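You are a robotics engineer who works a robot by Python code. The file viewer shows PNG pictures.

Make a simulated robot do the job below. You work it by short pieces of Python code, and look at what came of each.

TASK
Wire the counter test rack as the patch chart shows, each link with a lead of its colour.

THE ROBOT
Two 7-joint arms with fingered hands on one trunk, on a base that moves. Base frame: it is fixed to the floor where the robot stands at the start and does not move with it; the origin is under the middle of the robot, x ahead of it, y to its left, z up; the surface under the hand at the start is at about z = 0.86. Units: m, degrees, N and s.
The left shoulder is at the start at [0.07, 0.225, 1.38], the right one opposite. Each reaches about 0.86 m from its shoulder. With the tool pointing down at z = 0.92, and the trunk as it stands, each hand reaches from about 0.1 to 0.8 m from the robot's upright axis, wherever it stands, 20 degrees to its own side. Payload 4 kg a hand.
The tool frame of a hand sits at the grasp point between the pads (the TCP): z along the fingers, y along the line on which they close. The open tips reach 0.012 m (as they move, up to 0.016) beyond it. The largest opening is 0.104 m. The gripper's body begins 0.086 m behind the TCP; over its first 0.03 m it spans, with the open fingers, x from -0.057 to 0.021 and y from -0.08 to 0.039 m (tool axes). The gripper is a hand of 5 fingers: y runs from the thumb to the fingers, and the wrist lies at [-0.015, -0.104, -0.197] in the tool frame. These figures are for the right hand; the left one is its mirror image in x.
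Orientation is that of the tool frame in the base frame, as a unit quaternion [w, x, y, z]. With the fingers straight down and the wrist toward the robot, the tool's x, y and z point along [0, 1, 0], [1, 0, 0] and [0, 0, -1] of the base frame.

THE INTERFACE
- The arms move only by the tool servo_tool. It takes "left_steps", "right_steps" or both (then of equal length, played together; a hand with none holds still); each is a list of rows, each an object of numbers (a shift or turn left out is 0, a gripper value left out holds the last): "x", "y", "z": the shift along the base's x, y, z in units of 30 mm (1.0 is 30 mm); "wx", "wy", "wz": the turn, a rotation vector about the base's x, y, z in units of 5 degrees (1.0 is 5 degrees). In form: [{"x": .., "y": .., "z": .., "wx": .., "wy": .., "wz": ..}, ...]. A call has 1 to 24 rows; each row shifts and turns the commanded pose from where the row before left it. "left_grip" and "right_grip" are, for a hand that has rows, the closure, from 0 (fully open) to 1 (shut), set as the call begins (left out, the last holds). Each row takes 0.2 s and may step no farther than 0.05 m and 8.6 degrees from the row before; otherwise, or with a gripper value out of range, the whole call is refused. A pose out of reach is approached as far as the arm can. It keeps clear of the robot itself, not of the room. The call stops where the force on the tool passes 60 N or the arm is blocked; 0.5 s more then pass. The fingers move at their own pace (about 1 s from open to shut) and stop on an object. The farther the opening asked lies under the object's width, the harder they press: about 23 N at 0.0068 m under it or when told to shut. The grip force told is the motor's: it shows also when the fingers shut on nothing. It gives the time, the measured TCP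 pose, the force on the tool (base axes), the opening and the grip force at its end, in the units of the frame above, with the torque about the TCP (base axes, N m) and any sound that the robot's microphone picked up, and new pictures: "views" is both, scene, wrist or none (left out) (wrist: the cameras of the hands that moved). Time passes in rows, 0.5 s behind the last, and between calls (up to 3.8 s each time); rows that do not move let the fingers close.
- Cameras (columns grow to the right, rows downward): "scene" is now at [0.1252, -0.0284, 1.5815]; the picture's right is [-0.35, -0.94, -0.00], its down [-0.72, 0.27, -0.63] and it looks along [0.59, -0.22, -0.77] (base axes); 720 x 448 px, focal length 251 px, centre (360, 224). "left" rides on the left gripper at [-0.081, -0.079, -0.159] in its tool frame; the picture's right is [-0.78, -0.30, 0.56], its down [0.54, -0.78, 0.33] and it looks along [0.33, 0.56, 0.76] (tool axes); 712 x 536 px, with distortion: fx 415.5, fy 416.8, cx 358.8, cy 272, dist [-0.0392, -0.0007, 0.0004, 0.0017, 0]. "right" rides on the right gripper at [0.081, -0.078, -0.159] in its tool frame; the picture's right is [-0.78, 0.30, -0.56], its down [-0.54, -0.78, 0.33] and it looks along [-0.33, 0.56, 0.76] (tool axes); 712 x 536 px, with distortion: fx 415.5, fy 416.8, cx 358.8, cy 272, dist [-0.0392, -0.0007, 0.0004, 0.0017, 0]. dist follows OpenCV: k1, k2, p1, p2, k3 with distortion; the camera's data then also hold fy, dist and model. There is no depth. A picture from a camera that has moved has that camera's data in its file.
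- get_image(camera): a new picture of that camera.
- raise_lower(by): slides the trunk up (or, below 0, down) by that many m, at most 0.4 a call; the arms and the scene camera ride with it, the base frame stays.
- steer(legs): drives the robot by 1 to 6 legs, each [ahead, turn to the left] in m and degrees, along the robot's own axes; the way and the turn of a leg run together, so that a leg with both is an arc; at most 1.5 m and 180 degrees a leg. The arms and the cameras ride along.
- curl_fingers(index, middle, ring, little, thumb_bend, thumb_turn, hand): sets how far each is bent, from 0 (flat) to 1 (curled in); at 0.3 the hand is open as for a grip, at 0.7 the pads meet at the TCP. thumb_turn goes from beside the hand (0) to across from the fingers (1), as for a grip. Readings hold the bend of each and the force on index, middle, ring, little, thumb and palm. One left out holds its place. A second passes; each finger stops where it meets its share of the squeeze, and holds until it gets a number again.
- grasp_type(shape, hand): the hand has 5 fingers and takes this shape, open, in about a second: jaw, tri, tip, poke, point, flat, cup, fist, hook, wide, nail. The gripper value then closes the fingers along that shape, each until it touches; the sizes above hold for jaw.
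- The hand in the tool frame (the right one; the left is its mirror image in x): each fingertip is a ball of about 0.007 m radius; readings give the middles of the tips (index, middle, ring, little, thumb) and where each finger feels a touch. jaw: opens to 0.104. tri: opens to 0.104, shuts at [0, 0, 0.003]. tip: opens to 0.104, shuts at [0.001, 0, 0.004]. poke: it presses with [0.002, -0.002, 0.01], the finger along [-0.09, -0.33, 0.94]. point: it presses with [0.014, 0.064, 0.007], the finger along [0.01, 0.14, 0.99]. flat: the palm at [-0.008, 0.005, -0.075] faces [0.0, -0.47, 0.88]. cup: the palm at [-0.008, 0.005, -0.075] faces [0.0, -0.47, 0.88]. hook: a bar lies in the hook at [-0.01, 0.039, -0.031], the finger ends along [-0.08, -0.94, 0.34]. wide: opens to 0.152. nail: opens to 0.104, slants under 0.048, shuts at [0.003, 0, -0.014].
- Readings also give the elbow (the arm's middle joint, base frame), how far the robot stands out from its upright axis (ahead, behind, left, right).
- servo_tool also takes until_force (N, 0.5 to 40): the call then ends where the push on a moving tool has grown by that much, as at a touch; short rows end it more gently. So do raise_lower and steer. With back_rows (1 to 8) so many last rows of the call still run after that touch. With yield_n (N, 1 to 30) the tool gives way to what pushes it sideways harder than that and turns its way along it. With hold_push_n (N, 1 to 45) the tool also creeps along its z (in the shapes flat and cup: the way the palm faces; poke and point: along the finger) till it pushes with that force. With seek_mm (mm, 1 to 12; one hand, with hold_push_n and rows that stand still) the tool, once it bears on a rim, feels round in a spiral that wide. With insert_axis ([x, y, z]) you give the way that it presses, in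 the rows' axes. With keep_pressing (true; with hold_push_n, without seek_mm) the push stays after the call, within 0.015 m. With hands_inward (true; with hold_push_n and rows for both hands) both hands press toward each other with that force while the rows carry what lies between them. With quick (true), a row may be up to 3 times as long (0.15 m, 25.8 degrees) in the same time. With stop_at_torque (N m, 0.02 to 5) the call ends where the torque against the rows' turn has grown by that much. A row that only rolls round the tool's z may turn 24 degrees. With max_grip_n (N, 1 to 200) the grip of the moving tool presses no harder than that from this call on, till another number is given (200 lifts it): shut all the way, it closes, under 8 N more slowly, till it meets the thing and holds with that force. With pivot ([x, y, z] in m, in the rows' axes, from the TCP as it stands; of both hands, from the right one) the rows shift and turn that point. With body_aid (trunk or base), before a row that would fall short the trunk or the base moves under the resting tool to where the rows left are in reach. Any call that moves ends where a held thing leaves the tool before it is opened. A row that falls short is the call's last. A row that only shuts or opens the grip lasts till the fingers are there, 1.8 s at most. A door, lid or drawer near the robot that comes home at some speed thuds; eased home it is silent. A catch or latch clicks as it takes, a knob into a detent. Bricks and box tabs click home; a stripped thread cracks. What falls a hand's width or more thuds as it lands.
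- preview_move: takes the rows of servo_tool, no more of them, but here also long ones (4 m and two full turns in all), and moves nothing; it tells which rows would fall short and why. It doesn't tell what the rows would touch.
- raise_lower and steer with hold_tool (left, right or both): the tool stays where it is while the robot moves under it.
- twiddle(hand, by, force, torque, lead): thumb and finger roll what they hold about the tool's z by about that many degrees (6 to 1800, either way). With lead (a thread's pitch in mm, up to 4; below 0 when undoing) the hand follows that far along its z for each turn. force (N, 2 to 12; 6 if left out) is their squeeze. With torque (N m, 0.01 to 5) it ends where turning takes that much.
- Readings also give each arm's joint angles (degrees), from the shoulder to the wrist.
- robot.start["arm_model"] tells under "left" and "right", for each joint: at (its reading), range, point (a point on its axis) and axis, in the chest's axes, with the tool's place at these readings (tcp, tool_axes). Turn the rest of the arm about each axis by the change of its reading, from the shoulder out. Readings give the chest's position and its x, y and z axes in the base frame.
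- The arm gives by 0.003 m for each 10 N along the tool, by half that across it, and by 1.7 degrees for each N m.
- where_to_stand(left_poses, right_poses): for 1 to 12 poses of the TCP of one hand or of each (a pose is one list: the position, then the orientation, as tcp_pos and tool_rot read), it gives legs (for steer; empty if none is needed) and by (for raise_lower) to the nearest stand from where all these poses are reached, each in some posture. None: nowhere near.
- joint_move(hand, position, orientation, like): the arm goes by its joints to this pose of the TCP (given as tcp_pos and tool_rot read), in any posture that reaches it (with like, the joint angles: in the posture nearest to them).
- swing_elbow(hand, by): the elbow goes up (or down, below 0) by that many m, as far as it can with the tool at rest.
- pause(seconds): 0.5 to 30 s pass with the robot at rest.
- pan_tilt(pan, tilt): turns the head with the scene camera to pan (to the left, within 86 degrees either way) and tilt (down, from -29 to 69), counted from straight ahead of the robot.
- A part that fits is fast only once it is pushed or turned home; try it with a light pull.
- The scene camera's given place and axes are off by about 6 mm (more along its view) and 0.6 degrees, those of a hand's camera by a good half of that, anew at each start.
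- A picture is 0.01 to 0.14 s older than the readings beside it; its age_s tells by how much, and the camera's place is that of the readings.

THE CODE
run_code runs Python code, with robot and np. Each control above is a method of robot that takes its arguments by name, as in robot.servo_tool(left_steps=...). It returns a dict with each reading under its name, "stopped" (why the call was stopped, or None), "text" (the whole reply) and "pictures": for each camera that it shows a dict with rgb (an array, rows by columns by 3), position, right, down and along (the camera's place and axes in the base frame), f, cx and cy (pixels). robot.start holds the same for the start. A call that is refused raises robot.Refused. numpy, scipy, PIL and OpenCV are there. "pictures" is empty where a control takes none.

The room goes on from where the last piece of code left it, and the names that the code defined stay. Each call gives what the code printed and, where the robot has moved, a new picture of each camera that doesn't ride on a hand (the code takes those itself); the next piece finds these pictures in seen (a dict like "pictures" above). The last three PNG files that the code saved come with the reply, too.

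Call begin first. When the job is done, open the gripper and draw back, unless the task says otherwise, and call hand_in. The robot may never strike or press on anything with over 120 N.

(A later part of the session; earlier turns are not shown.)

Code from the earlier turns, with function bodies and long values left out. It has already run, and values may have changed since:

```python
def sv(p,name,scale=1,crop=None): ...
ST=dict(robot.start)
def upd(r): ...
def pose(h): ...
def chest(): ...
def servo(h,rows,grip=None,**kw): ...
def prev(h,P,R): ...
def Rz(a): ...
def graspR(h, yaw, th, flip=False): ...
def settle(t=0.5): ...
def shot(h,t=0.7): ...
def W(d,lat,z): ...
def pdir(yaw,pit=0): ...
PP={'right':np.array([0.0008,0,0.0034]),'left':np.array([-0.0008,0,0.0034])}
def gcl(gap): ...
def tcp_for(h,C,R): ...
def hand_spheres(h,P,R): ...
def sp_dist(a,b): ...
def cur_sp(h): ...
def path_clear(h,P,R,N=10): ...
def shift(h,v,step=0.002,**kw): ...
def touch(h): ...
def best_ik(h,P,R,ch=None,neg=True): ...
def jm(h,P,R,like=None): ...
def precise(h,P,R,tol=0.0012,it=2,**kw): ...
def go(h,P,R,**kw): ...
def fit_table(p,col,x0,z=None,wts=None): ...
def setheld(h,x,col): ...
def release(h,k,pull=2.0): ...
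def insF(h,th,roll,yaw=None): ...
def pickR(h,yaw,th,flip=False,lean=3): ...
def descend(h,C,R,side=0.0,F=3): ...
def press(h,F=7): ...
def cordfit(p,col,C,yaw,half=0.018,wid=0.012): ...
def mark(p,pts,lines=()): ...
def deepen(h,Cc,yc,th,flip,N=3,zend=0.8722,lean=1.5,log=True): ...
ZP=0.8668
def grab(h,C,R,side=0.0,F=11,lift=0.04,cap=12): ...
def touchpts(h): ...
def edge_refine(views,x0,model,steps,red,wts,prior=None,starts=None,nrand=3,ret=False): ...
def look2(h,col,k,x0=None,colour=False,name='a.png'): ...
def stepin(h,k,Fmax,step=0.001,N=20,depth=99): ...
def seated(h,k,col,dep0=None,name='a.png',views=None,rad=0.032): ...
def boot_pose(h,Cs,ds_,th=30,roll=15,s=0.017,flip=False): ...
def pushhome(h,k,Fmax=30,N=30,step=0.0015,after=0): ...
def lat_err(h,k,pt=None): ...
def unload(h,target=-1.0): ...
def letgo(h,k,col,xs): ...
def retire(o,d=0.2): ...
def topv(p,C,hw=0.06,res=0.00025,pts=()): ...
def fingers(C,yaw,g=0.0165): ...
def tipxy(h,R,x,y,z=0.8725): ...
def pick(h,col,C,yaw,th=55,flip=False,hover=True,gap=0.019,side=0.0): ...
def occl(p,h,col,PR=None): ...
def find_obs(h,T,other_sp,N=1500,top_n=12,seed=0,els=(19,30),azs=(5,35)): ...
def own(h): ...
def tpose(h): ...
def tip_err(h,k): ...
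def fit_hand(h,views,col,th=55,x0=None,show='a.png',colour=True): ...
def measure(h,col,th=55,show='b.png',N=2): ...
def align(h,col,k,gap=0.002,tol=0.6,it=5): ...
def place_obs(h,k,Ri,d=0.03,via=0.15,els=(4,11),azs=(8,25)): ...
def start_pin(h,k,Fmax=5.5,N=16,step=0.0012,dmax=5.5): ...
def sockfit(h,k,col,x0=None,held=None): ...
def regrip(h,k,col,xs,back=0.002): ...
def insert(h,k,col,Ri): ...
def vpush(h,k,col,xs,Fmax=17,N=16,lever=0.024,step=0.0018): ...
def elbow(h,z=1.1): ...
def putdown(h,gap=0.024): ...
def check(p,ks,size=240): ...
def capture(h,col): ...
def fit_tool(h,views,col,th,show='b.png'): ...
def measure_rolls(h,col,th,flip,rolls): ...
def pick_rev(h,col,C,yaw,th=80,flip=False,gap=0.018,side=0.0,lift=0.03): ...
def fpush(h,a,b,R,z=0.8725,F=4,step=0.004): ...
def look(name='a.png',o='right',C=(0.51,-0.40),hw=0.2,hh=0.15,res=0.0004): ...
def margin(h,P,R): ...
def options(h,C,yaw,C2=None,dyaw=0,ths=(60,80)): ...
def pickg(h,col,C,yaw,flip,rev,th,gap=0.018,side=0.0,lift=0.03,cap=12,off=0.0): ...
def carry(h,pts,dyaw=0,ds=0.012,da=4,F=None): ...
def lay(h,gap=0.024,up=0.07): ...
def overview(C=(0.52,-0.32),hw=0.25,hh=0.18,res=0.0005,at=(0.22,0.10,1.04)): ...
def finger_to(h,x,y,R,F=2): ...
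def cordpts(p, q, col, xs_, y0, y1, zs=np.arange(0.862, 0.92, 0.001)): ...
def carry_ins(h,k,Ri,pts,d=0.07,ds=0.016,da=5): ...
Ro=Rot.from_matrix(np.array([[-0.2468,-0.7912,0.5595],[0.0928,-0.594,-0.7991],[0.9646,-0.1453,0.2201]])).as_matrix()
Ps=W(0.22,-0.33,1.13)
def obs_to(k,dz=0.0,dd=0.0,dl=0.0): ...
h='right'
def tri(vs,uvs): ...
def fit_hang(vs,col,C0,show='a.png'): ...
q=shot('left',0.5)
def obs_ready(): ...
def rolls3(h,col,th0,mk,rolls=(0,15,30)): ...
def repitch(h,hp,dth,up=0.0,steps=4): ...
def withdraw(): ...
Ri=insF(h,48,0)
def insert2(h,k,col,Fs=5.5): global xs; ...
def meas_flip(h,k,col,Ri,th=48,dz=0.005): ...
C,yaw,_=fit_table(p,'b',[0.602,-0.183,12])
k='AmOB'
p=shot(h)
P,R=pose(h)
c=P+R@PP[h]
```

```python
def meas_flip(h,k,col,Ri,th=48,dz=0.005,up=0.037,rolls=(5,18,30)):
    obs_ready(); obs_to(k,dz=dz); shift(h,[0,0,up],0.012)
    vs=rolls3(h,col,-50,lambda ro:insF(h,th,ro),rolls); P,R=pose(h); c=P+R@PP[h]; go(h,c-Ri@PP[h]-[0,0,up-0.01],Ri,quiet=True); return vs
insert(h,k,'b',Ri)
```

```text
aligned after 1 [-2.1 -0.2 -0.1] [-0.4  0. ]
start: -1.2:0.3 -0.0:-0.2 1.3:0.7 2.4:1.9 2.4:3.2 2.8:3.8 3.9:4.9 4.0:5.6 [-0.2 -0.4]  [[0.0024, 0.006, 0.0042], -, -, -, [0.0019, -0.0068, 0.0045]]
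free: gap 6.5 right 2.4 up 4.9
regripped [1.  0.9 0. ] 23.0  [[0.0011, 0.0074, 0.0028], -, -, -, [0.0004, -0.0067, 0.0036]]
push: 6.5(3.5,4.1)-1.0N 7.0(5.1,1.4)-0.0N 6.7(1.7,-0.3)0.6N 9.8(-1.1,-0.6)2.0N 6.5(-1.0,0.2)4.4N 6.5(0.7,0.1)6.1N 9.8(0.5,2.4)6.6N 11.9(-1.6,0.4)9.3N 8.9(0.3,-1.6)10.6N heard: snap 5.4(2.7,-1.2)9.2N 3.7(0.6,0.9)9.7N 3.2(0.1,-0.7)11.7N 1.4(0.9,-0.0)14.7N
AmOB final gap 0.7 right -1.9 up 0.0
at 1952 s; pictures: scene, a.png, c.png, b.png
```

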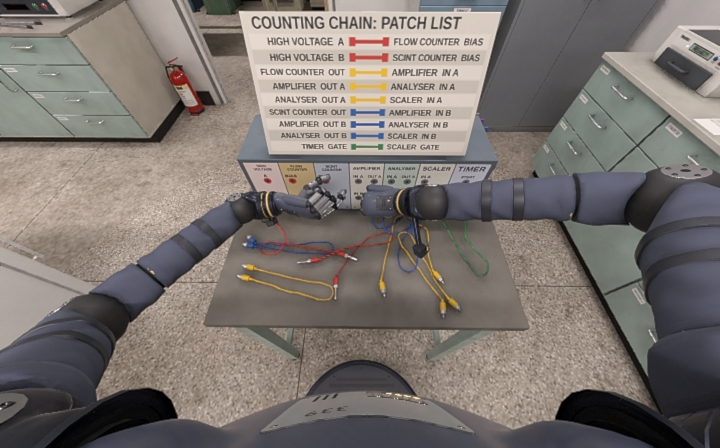

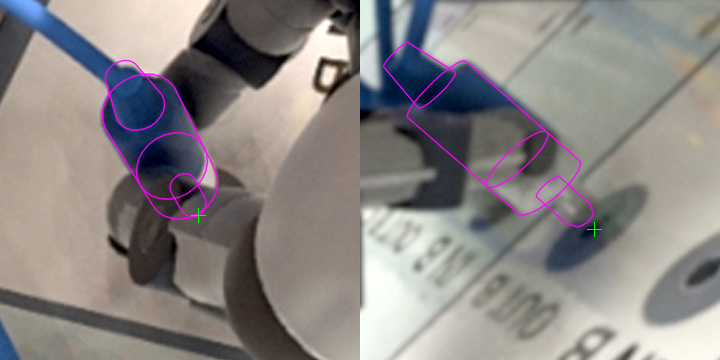

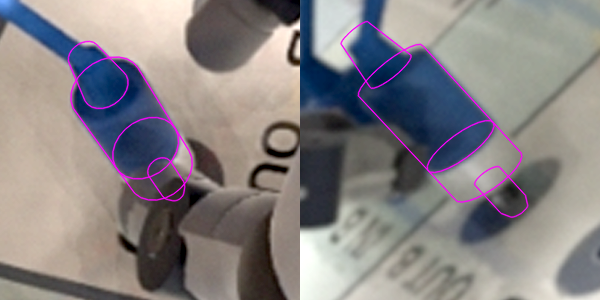

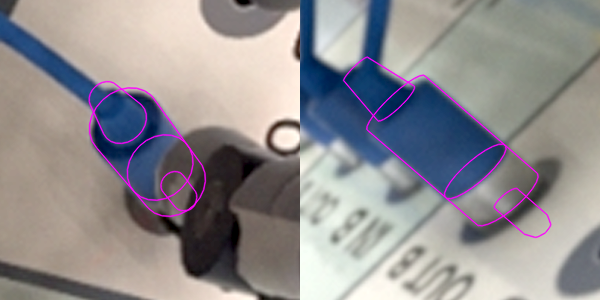

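```python
withdraw(); go('left',Ps+[0,0.1,0],Ro,quiet=True)
go('right',W(0.18,-0.2,1.05),graspR('right',-20,72,True),quiet=True)
p=look(C=(0.56,-0.08),hw=0.25,hh=0.17,res=0.0005); sv(p,'b.png',1.5)
```

```text
at 1959 s; pictures: scene, a.png, b.png
```

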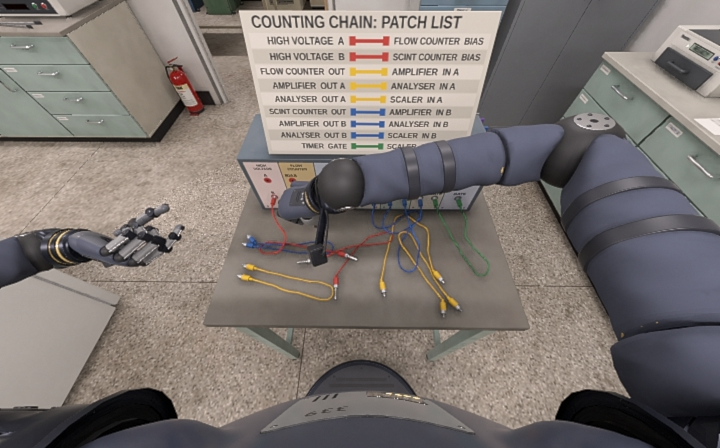

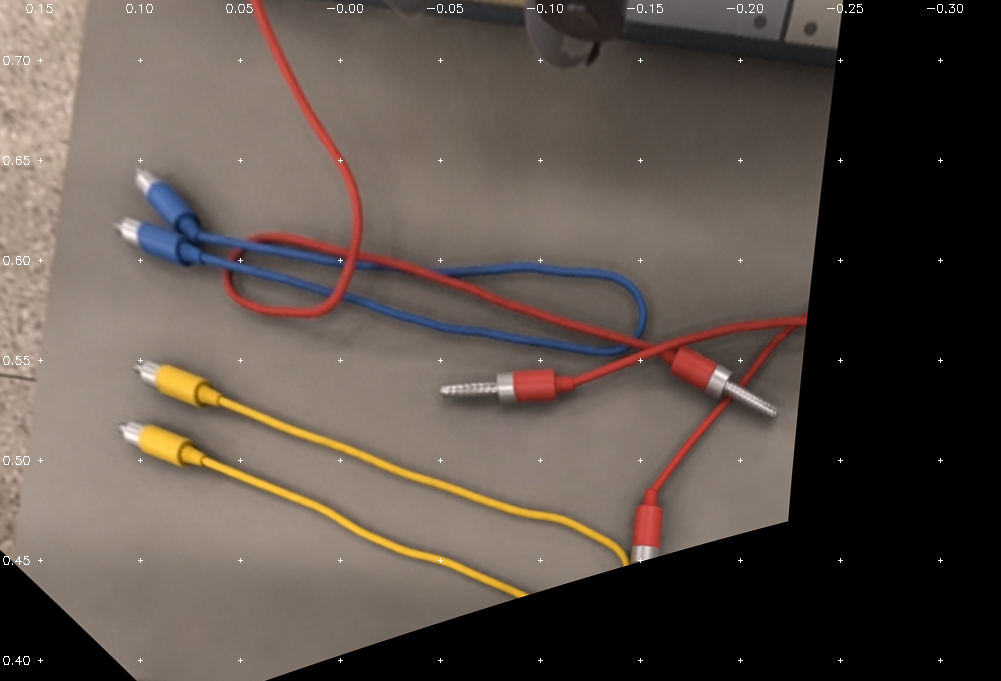

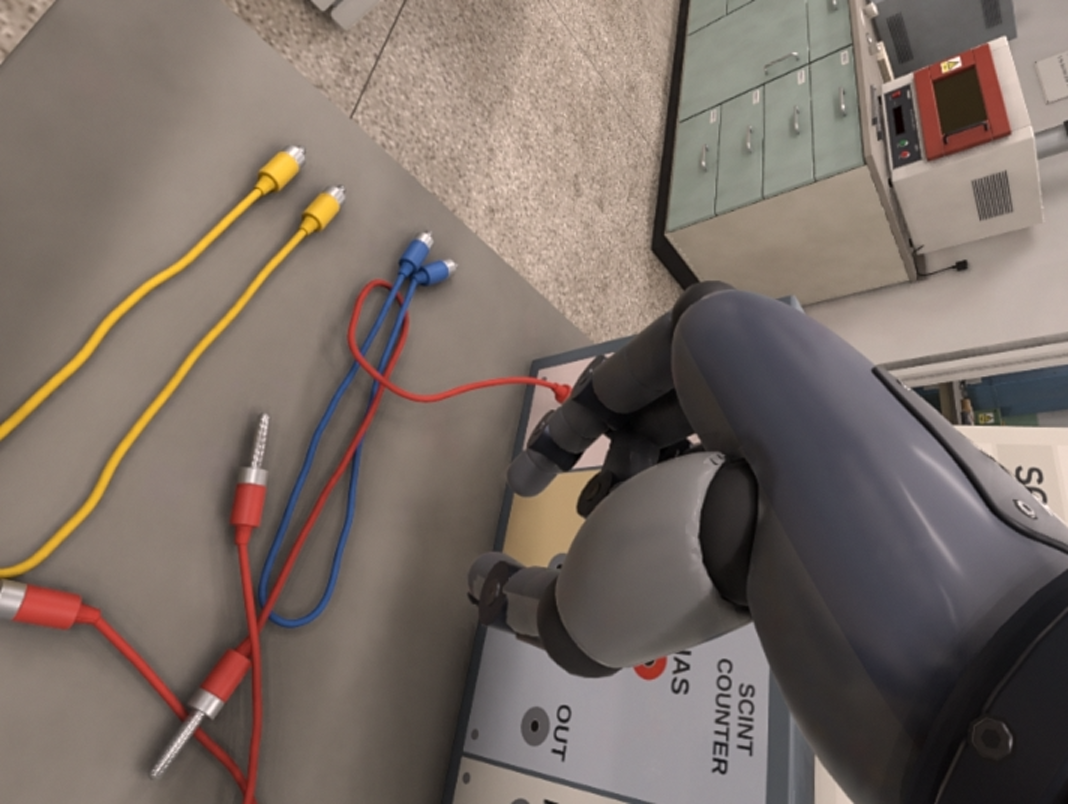

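```python
C=np.array([0.609,0.088,ZP]); yaw=72
for dy in (110,140):
    print(dy); options('left',C,yaw,[0.39,-0.17],dy); options('right',C,yaw,[0.39,-0.17],dy)
```

```text
110
left (False, 0, 60, 3, 42, np.float64(0.0), np.float64(0.026), 'ok')
left (False, 0, 80, 6, 28, np.float64(-0.01), np.float64(0.043), 'ok')
left (False, 180, 60, 59, 3, np.float64(0.026), np.float64(0.026), 'ok')
left (False, 180, 80, 45, 3, np.float64(0.043), np.float64(0.043), 'ok')
left (True, 0, 80, 37, 3, np.float64(0.051), np.float64(0.051), 'ok')
left (True, 180, 60, 3, 13, np.float64(0.022), np.float64(0.047), 'ok')
left (True, 180, 80, 3, 17, np.float64(-0.021), np.float64(0.051), 'ok')
140
left (False, 0, 60, 3, 29, np.float64(0.0), np.float64(0.026), 'ok')
left (False, 0, 80, 6, 19, np.float64(-0.01), np.float64(0.043), 'ok')
left (False, 180, 60, 59, 3, np.float64(0.026), np.float64(0.026), 'ok')
left (False, 180, 80, 45, 3, np.float64(0.043), np.float64(0.043), 'ok')
left (True, 0, 60, 35, 3, np.float64(0.047), np.float64(0.047), 'ok')
left (True, 0, 80, 37, 3, np.float64(0.051), np.float64(0.051), 'ok')
left (True, 180, 60, 3, 16, np.float64(0.022), np.float64(0.047), 'ok')
left (True, 180, 80, 3, 14, np.float64(-0.021), np.float64(0.051), 'ok')
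at 1959 s; pictures: scene
```

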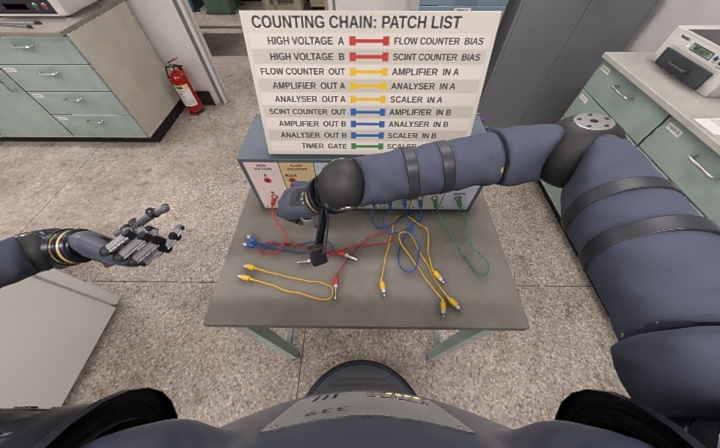

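```python
go('right',W(0.17,-0.02,1.06),graspR('right',-10,72,True),quiet=True)
h='left'; R=pickR(h,yaw+180,70,False,1.5)
for q_,a in (([0.50,0.06,0.9],60),([0.44,-0.02,0.9],90),([0.42,-0.10,0.89],100),([0.42,-0.14,0.89],110),([0.40,0.02,0.89],90)): print(q_,round(margin(h,np.array(q_),Rz(a)@R)))
P=tcp_for(h,C,R)+[0,0,0.07]-0.03*pdir(yaw+180); print(path_clear(h,P,R),best_ik(h,P,R),prev(h,P,R)[:100])
```

```text
[0.5, 0.06, 0.9] 15
[0.44, -0.02, 0.9] 10
[0.42, -0.1, 0.89] 3
[0.42, -0.14, 0.89] 3
[0.4, 0.02, 0.89] 11
(np.float64(0.06), np.float64(0.322)) (np.float64(49.47073536921654), array([  6.646 ,  56.2718, -12.1718,  94.5293,  76.3435, -53.5874,  -0.1248])) every row is in reach
left fingertips at the last pose, as now bent (base frame): [[0.644, 0.106, 0.
at 1961 s; pictures: scene
```

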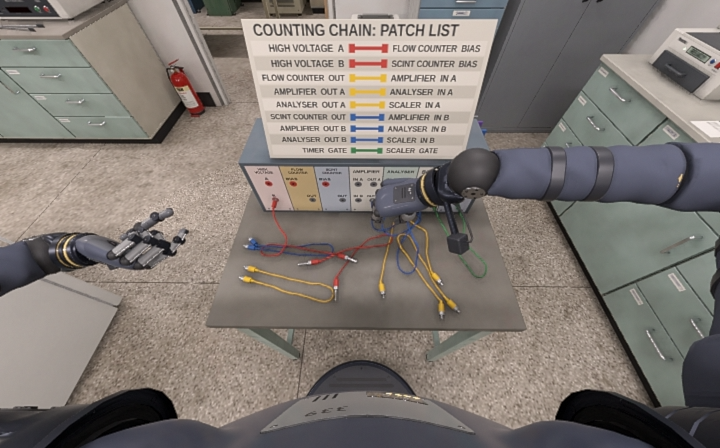

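```python
for dz,dx in ((0,0),(0.1,0),(0,0.12),(0.05,0.1)):
    print(dz,dx,[round(margin(h,np.array(q_)+[dx,-dx*0.125,-dz],Rz(a)@R)) for q_,a in ((C+[0,0,0.005],0),([0.50,0.06,0.9],60),([0.44,-0.02,0.9],90),([0.42,-0.10,0.89],100),([0.42,-0.14,0.89],120))])
print(best_ik(h,np.array([0.42,-0.10,0.89]),Rz(100)@R))
```

```text
0 0 [53, 15, 10, 3, 3]
0.1 0 [70, 32, 24, 12, 8]
0 0.12 [59, 33, 11, 7, 10]
0.05 0.1 [55, 37, 18, 12, 9]
(np.float64(3.0000000000000995), array([  65.9389,   13.6586, -120.5119,  116.7674,   51.0145, -112.    , -147.7031]))
at 1961 s; pictures: none, as the robot has not moved
```

```python
for flip,rev,th in ((False,180,60),(False,180,75),(True,0,60),(True,0,75)):
    R=pickR(h,yaw+rev,th,flip,1.5)
    for dz in (0,0.1):
        print(flip,rev,th,dz,[round(margin(h,np.array(q_)-[0,0,dz],Rz(a)@R)) for q_,a in ((C+[0,0,0.005],0),([0.50,0.06,0.9],10),([0.42,0.07,0.89],15),([0.41,-0.02,0.89],15),([0.41,-0.02,0.95],15))])
```

```text
False 180 60 0 [61, 30, 21, 14, 4]
False 180 60 0.1 [61, 47, 39, 33, 21]
False 180 75 0 [50, 22, 13, 9, -1]
False 180 75 0.1 [68, 39, 31, 27, 16]
True 0 60 0 [37, 18, 11, 14, 6]
True 0 60 0.1 [55, 36, 30, 27, 19]
True 0 75 0 [38, 16, 8, 10, -1]
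True 0 75 0.1 [55, 33, 26, 28, 17]
at 1961 s; pictures: none, as the robot has not moved
```

```python
upd(robot.raise_lower(by=0.08)); print(chest()[0])
R=pickR(h,yaw+180,62,False,1.5); P=tcp_for(h,C,R)+[0,0,0.055]-0.035*pdir(yaw+180)
go(h,[0.58,0.18,1.05],R,grip=gcl(0.018),max_grip_n=200,quiet=True); go(h,P,R,quiet=True); print(ST['left_joint angles'])
q=shot(h); sv(topv(q,[0.61,0.08],0.06,0.0002),'a.png'); sv(q,'b.png',1.0)
```

```text
[ 0.0773 -0.1749  1.4025]
Traceback (most recent call last):
  File "code213", line 3, in <module>
    go(h,[0.58,0.18,1.05],R,grip=gcl(0.018),max_grip_n=200,quiet=True); go(h,P,R,quiet=True); print(ST['left_joint angles'])
                                                                        ~~^^^^^^^^^^^^^^^^^^
  File "code45", line 3, in go
    if 'every row is in reach' not in t: raise RuntimeError('NOT IN REACH '+t.split('\n')[0])
                                         ^^^^^^^^^^^^^^^^^^^^^^^^^^^^^^^^^^^^^^^^^^^^^^^^^^^^
RuntimeError: NOT IN REACH left hand would fall short: row 3, 4, 5, 6, 7, 8 (row 3: joint 1 at its end (1 is at the shoulder); short by 0.01 m and 0.0 degrees; another posture of the arm reaches the last pose; with body_aid the robot looks for a place from which the rows are in reach)
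at 1969 s; pictures: scene
```

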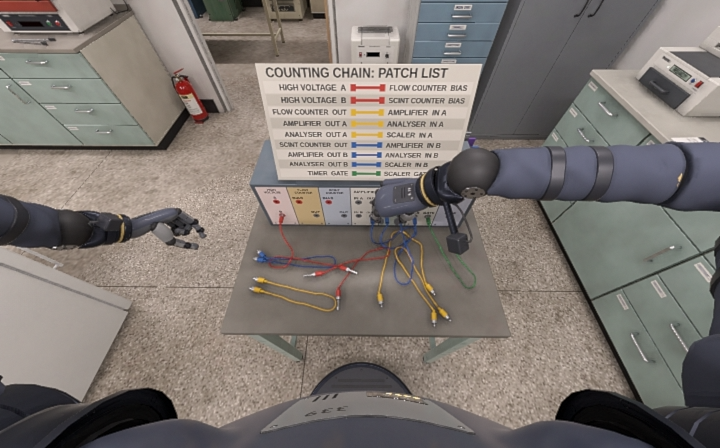

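```python
print(ST['left_joint angles']); go(h,[0.54,0.20,1.10],R,quiet=True)
jm(h,[0.54,0.20,1.10],R,like=[0,60,-10,110,70,-55,10]); go(h,P+[0,0,0.06],R,quiet=True); go(h,P,R,quiet=True); print(ST['left_joint angles'])
q=shot(h); sv(topv(q,[0.61,0.08],0.06,0.0002),'a.png'); sv(q,'b.png',1.0)
```

```text
[-55.0, 125.4, -11.0, 92.1, 51.2, 34.6, 79.8]
left jm None [0.5386 0.2014 1.0995] [-26.4, 63.6, 25.9, 100.2, 100.4, -62.0, -11.1]
[7.8, 45.6, -12.9, 74.0, 87.8, -51.2, -22.2]
at 1976 s; pictures: scene, a.png, b.png
```

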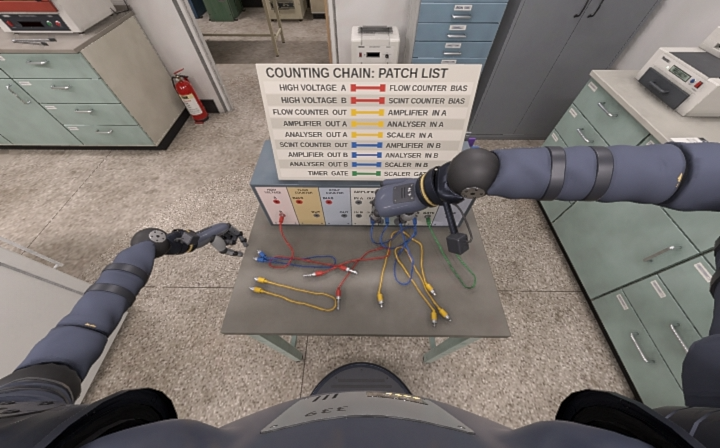

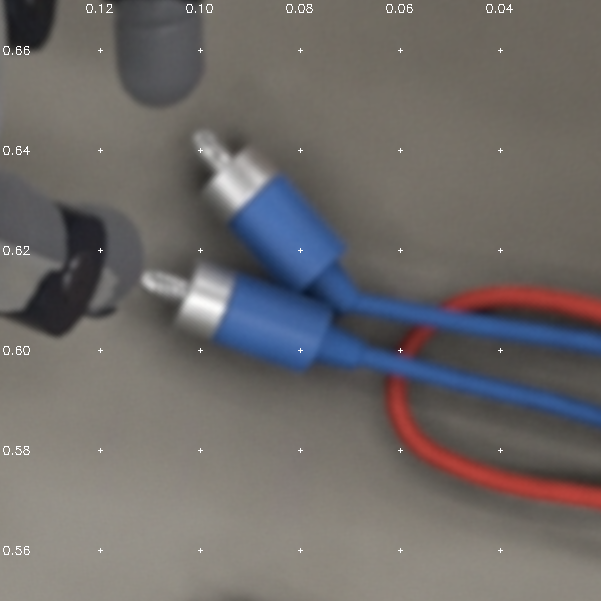

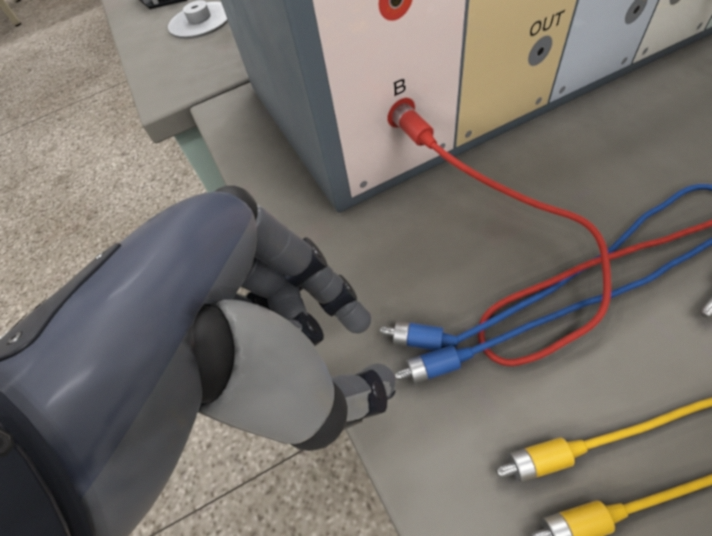

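```python
def groove(h,R,V,dirv,dist=0.026):
    tip=np.array(ST[h+'_fingertips'][0]); P=np.r_[V,0.8668]-R@tip
    precise(h,P+[0,0,0.024],R,tol=0.001); shift(h,[0,0,-0.018],0.0015,until_force=1.5); settle(); print(pose(h)[0]+R@tip,ST[h+'_mean force'],touch(h))
    d=np.r_[dirv,0]; shift(h,d*0.010+[0,0,-0.004],0.0015,until_force=6); settle(); print(ST[h+'_mean force'],touch(h))
    shift(h,d*(dist-0.010)+[0,0,-0.002],0.002,until_force=6); settle(); print(pose(h)[0]+R@PP[h],ST[h+'_mean force'])
    shift(h,-d*0.002+[0,0,0.03],0.005)
groove(h,R,[0.6175,0.089],pdir(165)[:2],0.024)
q=shot(h); sv(topv(q,[0.60,0.08],0.06,0.0002),'a.png')
```

```text
STOP: stopped in row 11 (left hand): the force on the tool changed by as much as was asked; the commanded pose now lies on the row's line, as far along as the tool got
[0.6185 0.0909 0.8777] [-0.69, 0.13, 0.41] None
[0.0, 0.29, -0.17] None
[0.5801 0.1007 0.874 ] [0.06, -0.22, 0.09]
at 1990 s; pictures: scene, a.png
```

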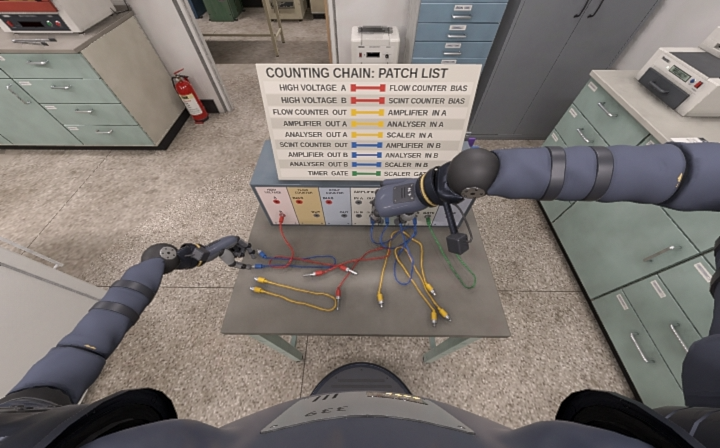

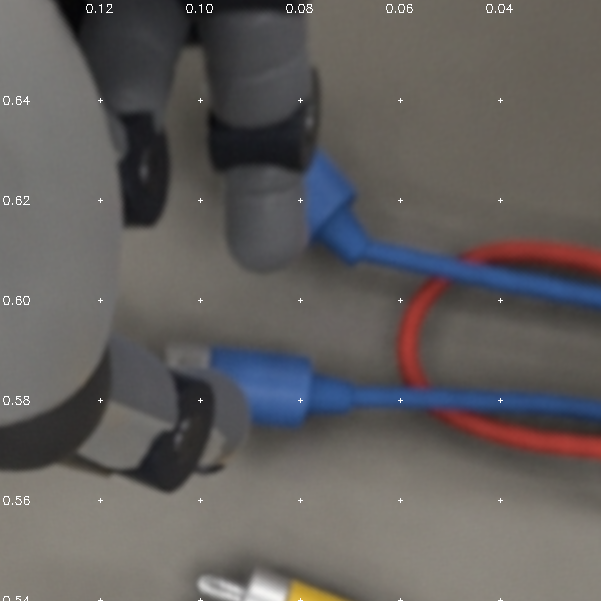

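```python
yaw=pickg(h,'b',np.array([0.583,0.089,ZP]),88,False,180,62,gap=0.018,lift=0.028)
carry(h,[[0.52,0.075,0.897],[0.46,0.04,0.895]],0,ds=0.008); print(ST[h+'_force'])
p=look(C=(0.54,-0.04),hw=0.2,hh=0.17,res=0.0005)
```

```text
clear (np.float64(0.028), np.float64(0.34))
plug [0.5834 0.0899 0.8668] 84.00125555872211
STOP: stopped in row 6 (left hand): the force on the tool changed by as much as was asked; the commanded pose now lies on the row's line, as far along as the tool got
down: off [-0.7  0.9  3.5] [-0.18, 0.07, 1.09]  [[0.0046, 0.0152, 0.0111], -, -, -, -]
press [-2.94, 0.5, 10.83] [0.5836 0.093  0.8723]  [[0.005, 0.0174, 0.0112], -, -, -, [0.0067, -0.0179, 0.0126]]
closed 0.0066 4.7  [[0.0019, 0.0114, 0.008], -, -, -, [0.0014, -0.0079, 0.0071]]
left P [0.5825 0.092  0.8947] gap 0.0053 grip 5.3 F [0.05, 0.36, -0.22] T [-0.02, 0.02, -0.02] ff [6.2, 0.1, 0.0, 0.0, 5.9, 0.0] tips [-0.0001, 0.0139, 0.0045] [-0.0001, -0.0112, 0.0035] ['left_touch: [[0.0005, 0.0079, 0.0047], -, -, -, [0.0, -0.0062, 0.0054]]']
carried [0.46  0.042 0.897] [-0.6, 0.5, -0.7]  [[0.0, 0.0082, 0.0058], -, -, -, [-0.0002, -0.0047, 0.005]]
[-0.6, 0.5, -0.7]
at 2010 s; pictures: scene, b.png, a.png
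```

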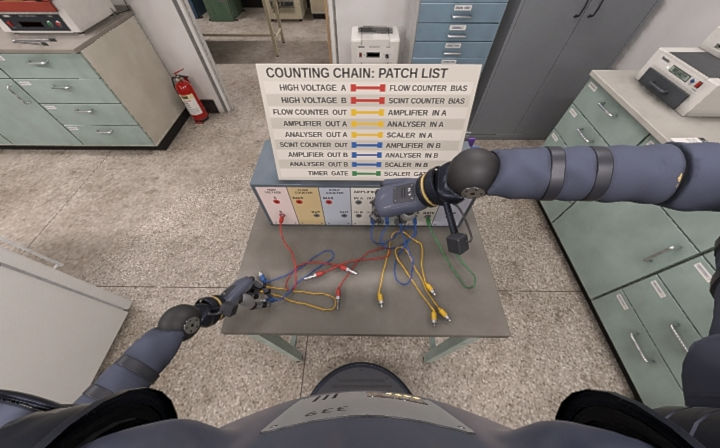

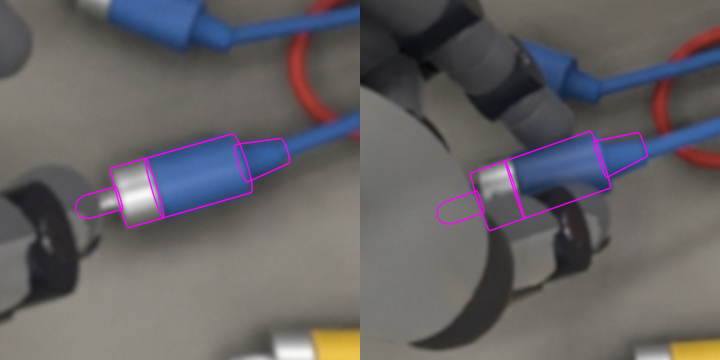

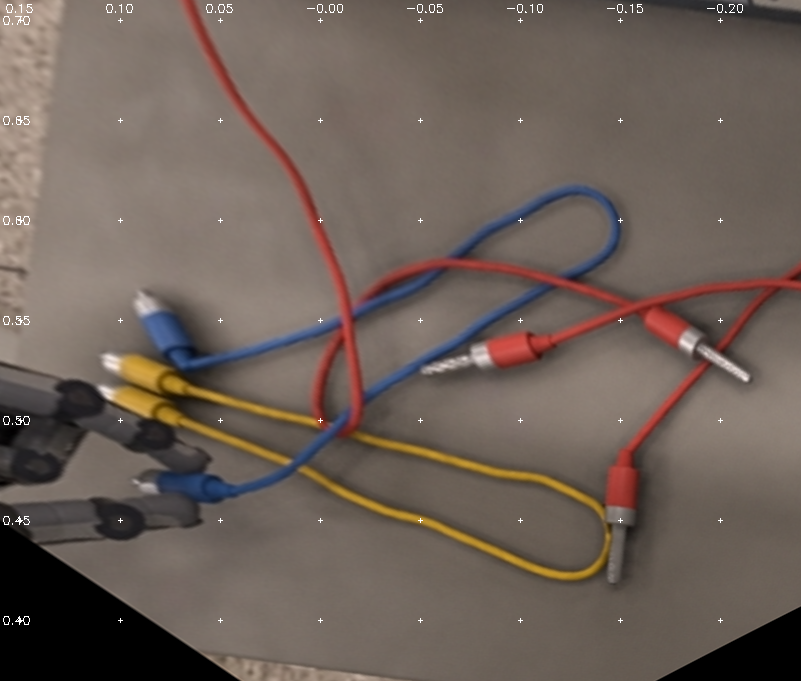

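```python
carry(h,[[0.42,0.085,0.888]],10,ds=0.006); settle(); print(ST[h+'_mean force'])
p=look(C=(0.54,-0.04),hw=0.2,hh=0.17,res=0.0005)
```

```text
STOP: stopped in row 1 (left hand): the held thing left the tool; the commanded pose is now the measured one
left at [0.4602 0.0422 0.8971] err 60.8mm 10.0deg F [-0.2, 0.9, -0.4] q [-28.4, 41.3, -5.7, 108.7, 52.5, -31.7, 15.8]
Traceback (most recent call last):
  File "code217", line 1, in <module>
    carry(h,[[0.42,0.085,0.888]],10,ds=0.006); settle(); print(ST[h+'_mean force'])
    ~~~~~^^^^^^^^^^^^^^^^^^^^^^^^^^^^^^^^^^^^
  File "code135", line 27, in carry
    R=Rz(dyaw*l/L[-1])@R0_; go(h,q-R@PP[h],R,ds=ds,da=da,quiet=True)
                            ~~^^^^^^^^^^^^^^^^^^^^^^^^^^^^^^^^^^^^^^
  File "code45", line 5, in go
    if r['stopped']: raise RuntimeError('stopped')
                     ^^^^^^^^^^^^^^^^^^^^^^^^^^^^^
RuntimeError: stopped
at 2015 s; pictures: scene
```

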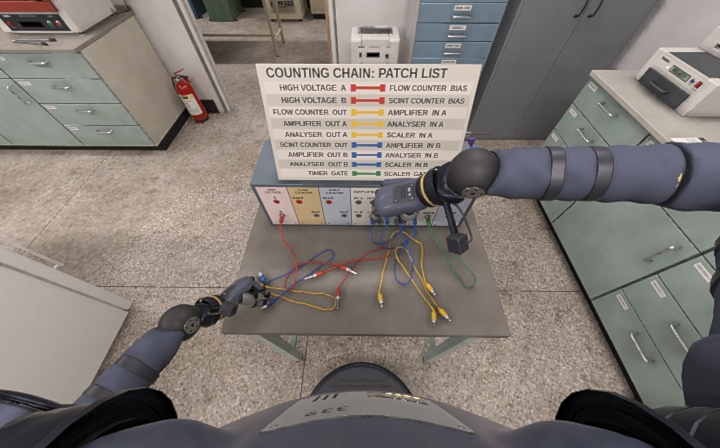

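```python
servo(h,[{}]*2,grip=gcl(0.02),max_grip_n=200); P,R=pose(h); go(h,P+[0.05,0.12,0.12],R,quiet=True)
go('right',W(0.20,-0.22,1.06),graspR('right',-20,72,True),quiet=True)
p=look(C=(0.54,-0.06),hw=0.22,hh=0.17,res=0.00045); sv(p,'b.png',1.3)
```

```text
at 2021 s; pictures: scene, a.png, b.png
```

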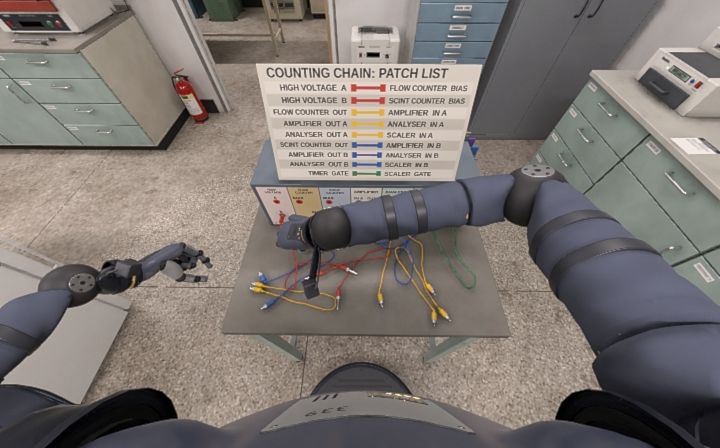

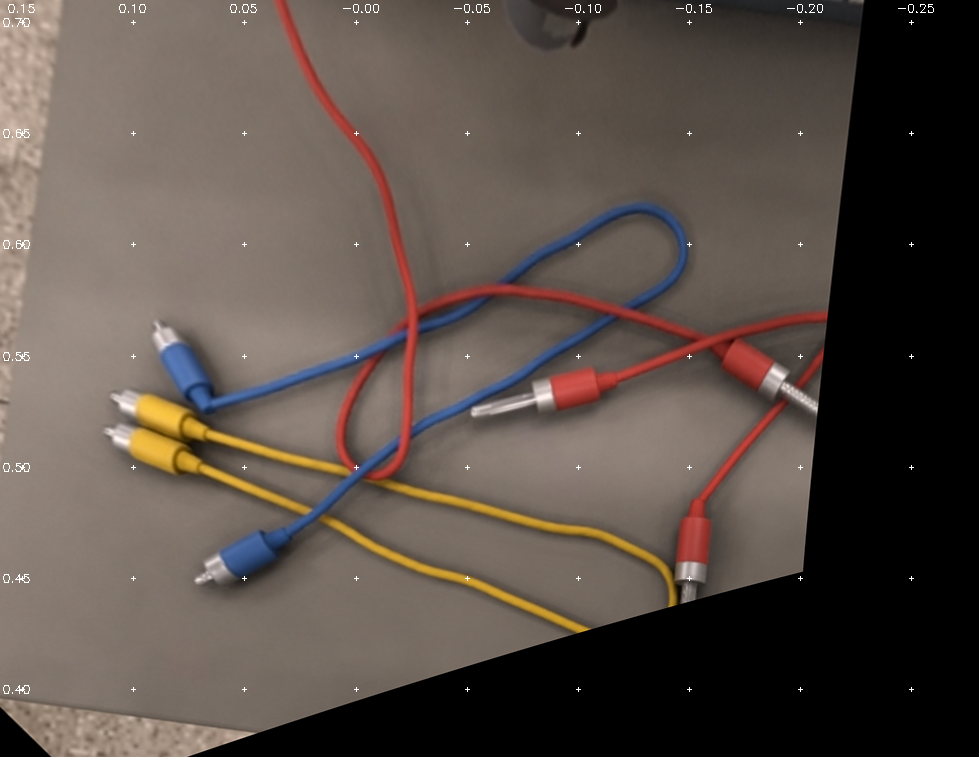

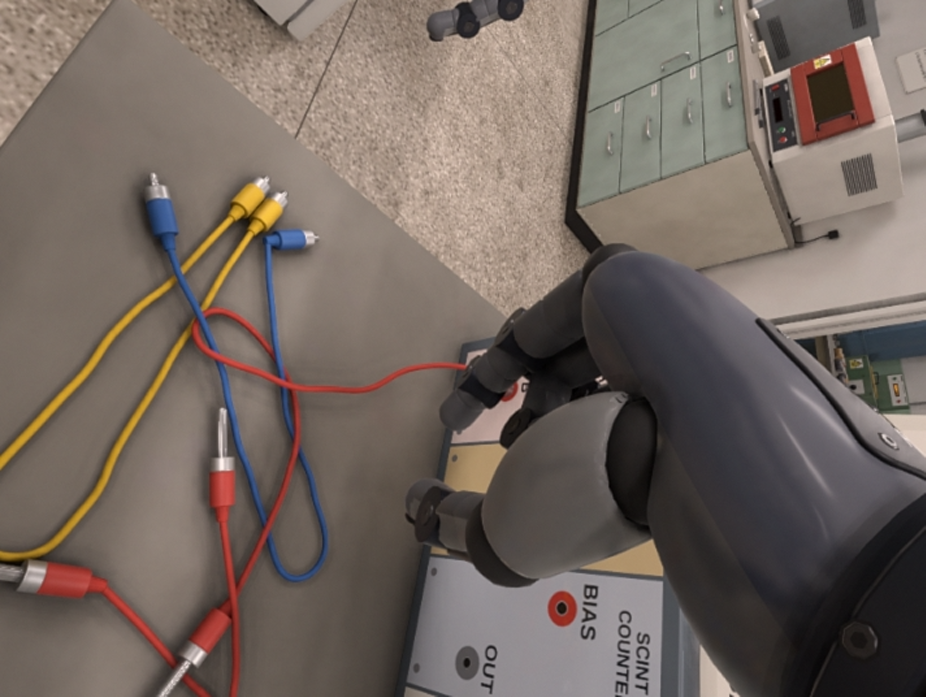

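```python
C,yaw,_=fit_table(p,'b',[0.458,0.049,120]); print(C,yaw)
go('right',W(0.17,-0.10,1.06),graspR('right',-10,72,True),quiet=True)
h='left'; R=pickR(h,yaw+180,62,True,1.5); P=tcp_for(h,C,R); print(margin(h,P,R),prev(h,P+[0,0,0.06],R)[:200])
go(h,P+[0,0,0.06],R,grip=gcl(0.018),max_grip_n=200,quiet=True); q=shot(h); C,yaw,_=fit_table(q,'b',[C[0],C[1],yaw]); print(C,yaw)
print(cordpts(p,q,'r',np.arange(0.51,0.64,0.015),-0.04,0.015)); sv(q,'a.png',1.2)
```

```text
[0.4607 0.0465 0.8668] 117.6436414695094
20.60968447751884 every row is in reach
left fingertips at the last pose, as now bent (base frame): [[0.448, 0.037, 0.926], [0.458, 0.06, 0.976], [0.465, 0.053, 0.991], [0.469, 0.047, 1.002], [0.479, 0.054, 0.928]]
[0.4589 0.0435 0.8668] 118.86208877951185
[[ 0.51    0.0065  0.864   0.966 ]
 [ 0.525   0.005   0.864   0.9637]
 [ 0.54   -0.0295  0.882   0.9586]
 [ 0.555  -0.032   0.887   0.986 ]
 [ 0.57   -0.035   0.868   0.9784]
 [ 0.585  -0.04    0.862   0.    ]
 [ 0.6    -0.04    0.862   0.    ]
 [ 0.615  -0.04    0.862   0.    ]
 [ 0.63   -0.04    0.862   0.    ]]
at 2029 s; pictures: scene, a.png
```

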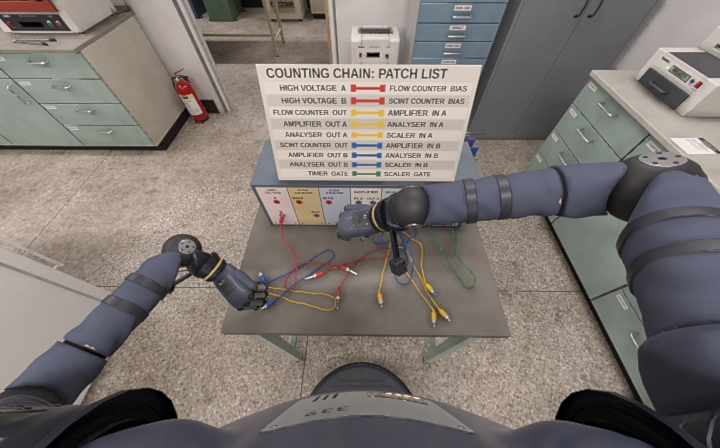

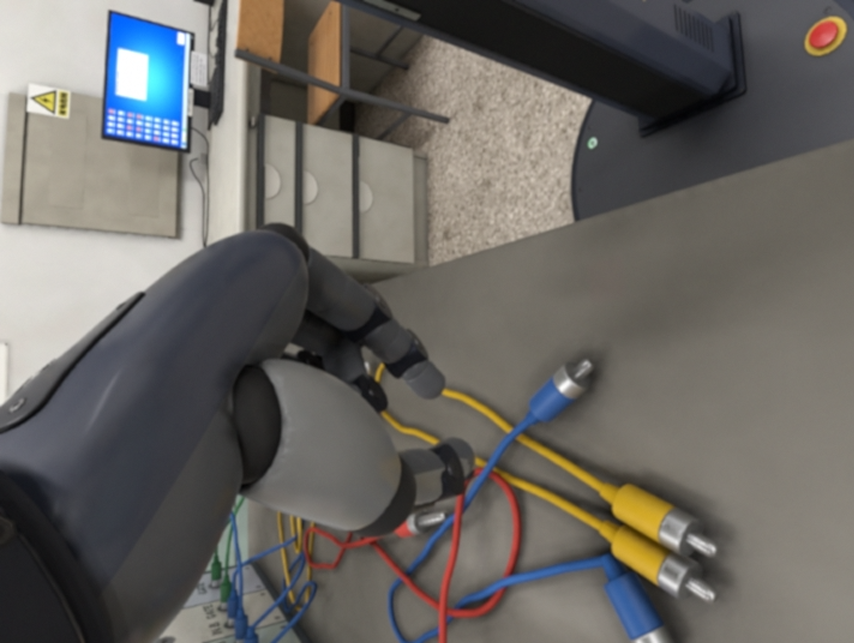

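```python
R=pickR(h,yaw+180,62,True,1.5); descend(h,C,R); press(h,7); servo(h,[{}]*5,grip=1.0,max_grip_n=7); print(touch(h))
h='right'; Rc=pickR(h,-5,72,True,0); P=tcp_for(h,[0.549,-0.031,0.877],Rc); print(path_clear(h,P+[0,0,0.06],Rc),sp_dist(hand_spheres(h,P,Rc),cur_sp('left')))
go(h,P+[0,0,0.06],Rc,grip=gcl(0.024),max_grip_n=200,quiet=True); precise(h,P,Rc,ds=0.008)
servo(h,[{}]*5,grip=1.0,max_grip_n=7); print(ST[h+'_finger_gap'],touch(h))
shift(h,[0.015,-0.05,0.01],0.005,until_force=4); q=shot('left'); sv(q,'a.png',1.3); print(ST['right_mean force'],ST['left_mean force'])
```

```text
STOP: stopped in row 5 (left hand): the force on the tool changed by as much as was asked; the commanded pose now lies on the row's line, as far along as the tool got
down: off [0.5 1.7 3.2] [0.17, 0.1, 0.77]  [[-0.0024, 0.0187, 0.0118], -, -, -, -]
press [-0.69, 0.31, 7.59] [0.4583 0.0455 0.8731]  [[-0.0022, 0.0177, 0.0118], -, -, -, -]
 [[-0.0013, 0.0121, 0.0093], -, -, -, [-0.0015, -0.0048, 0.0042]]
(np.float64(0.061), np.float64(0.045)) 0.04036537430964415
0.0002 None
[1.8, 1.57, 0.19] [-2.0, -1.42, 6.88]
at 2049 s; pictures: scene, a.png
```

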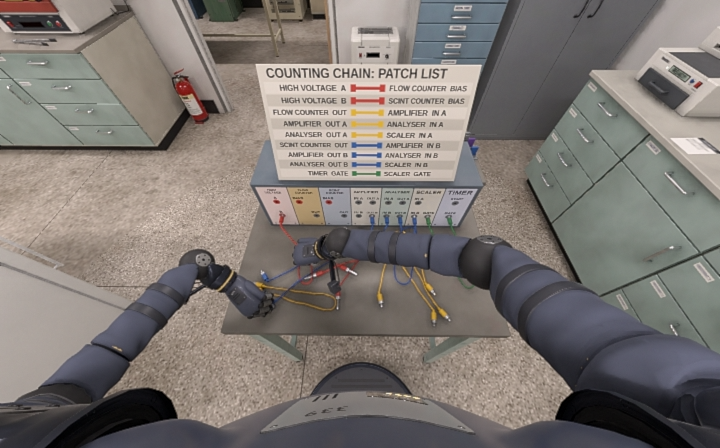

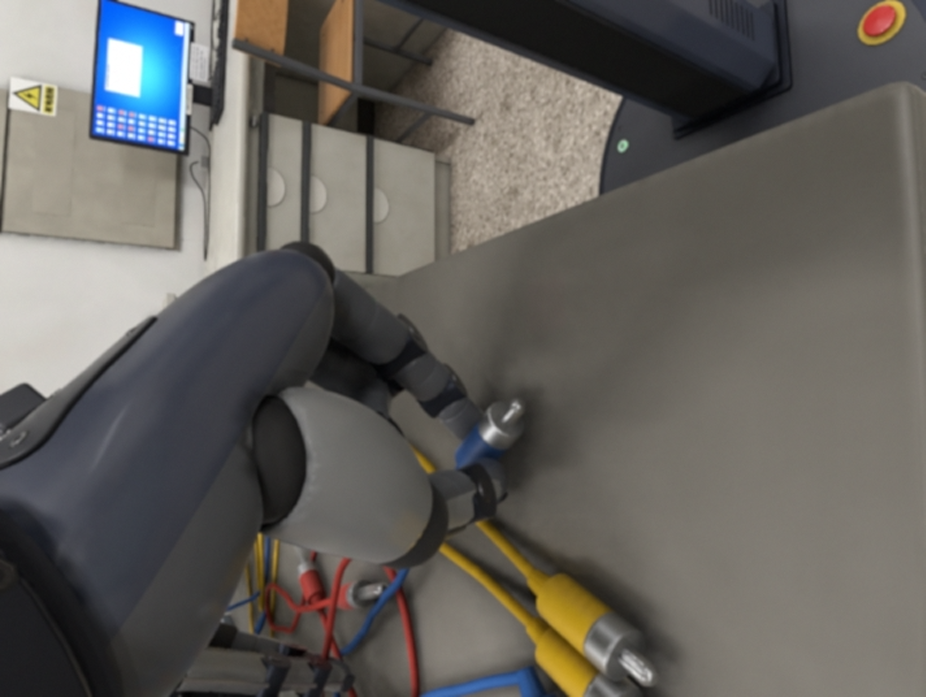

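```python
p=shot('right'); sv(p,'a.png',1.4); print(ST['right_mean force'],pose('right')[0])
```

```text
[1.65, 1.19, 0.15] [ 0.5643 -0.0789  0.8897]
at 2050 s; pictures: scene, a.png
```

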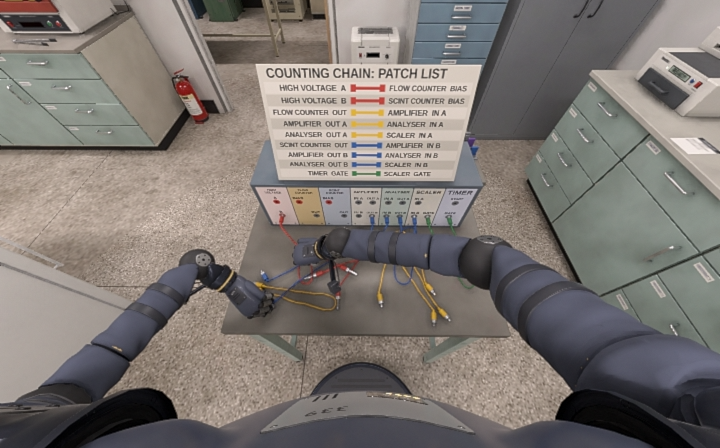

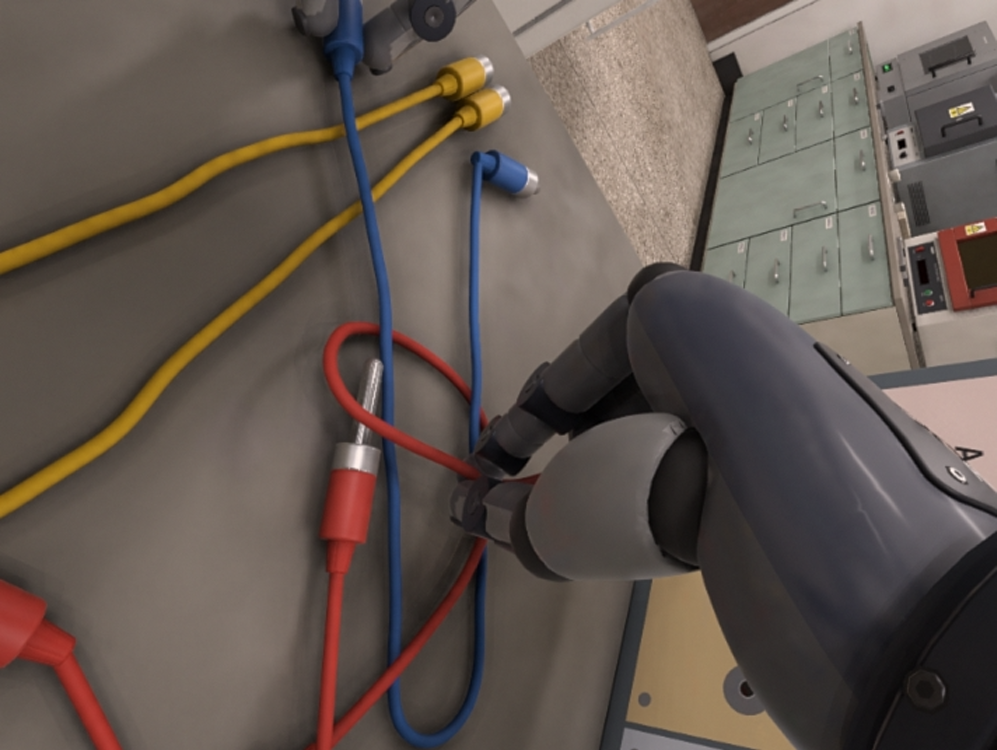

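```python
print(path_clear(h,[0.632,-0.122,0.89],Rc))
go(h,[0.60,-0.10,0.89],Rc,ds=0.006,quiet=True,until_force=3); go(h,[0.632,-0.124,0.89],Rc,ds=0.006,quiet=True,until_force=3)
p=shot('right'); sv(p,'a.png',1.4); print(ST['right_mean force'],pose('right')[0])
```

```text
(np.float64(0.01), np.float64(0.086))
[0.1, 0.64, -0.22] [ 0.6331 -0.1249  0.8892]
at 2055 s; pictures: scene, a.png
```

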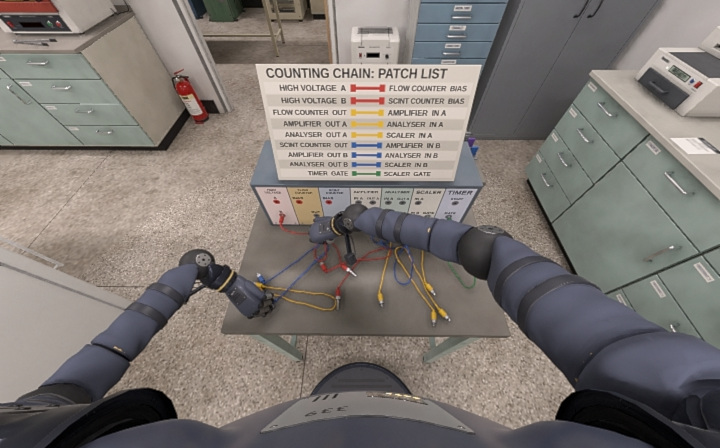

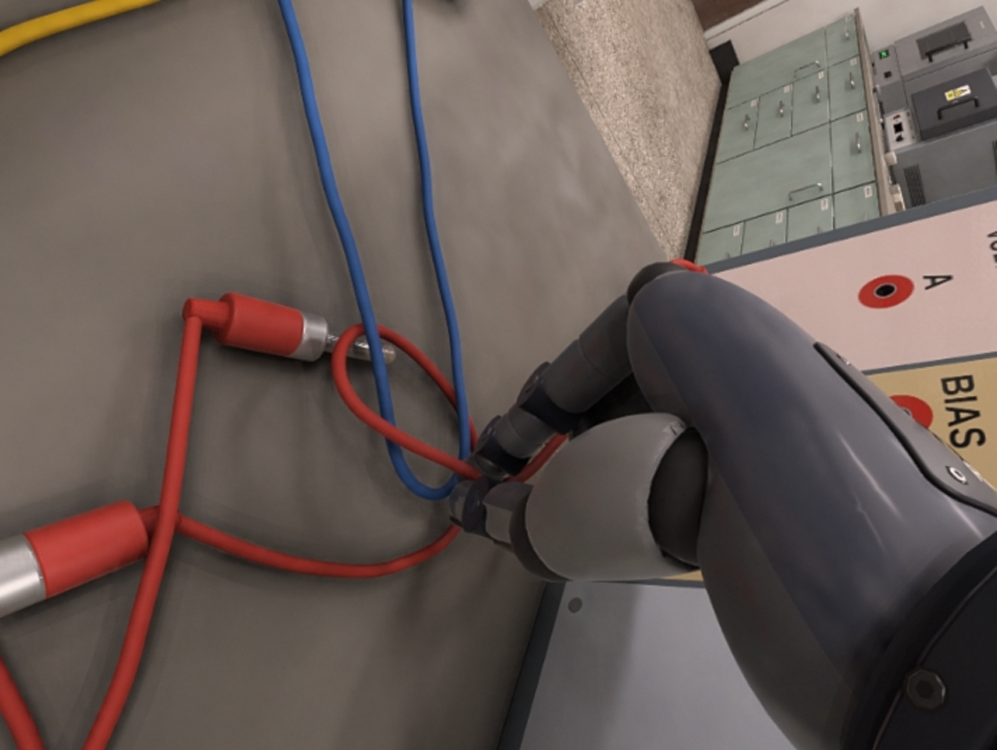

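```python
shift('left',[0,0,0.0018],0.002); settle(); print(ST['left_mean force'],touch('left'))
shift('left',[-0.048,0.055,0],0.005,until_force=6); p=shot('right'); sv(p,'a.png',1.2); print(ST['left_mean force'],touch('left'),pose('left')[0])
```

```text
[-0.17, -1.12, 3.45]  [[-0.0015, 0.0085, 0.0053], -, -, -, [-0.0013, -0.0058, 0.0037]]
[0.83, -1.53, 5.6]  [[-0.002, 0.0087, 0.0073], -, -, -, [-0.0005, -0.007, 0.0054]] [0.4109 0.1005 0.8729]
at 2060 s; pictures: scene, a.png
```

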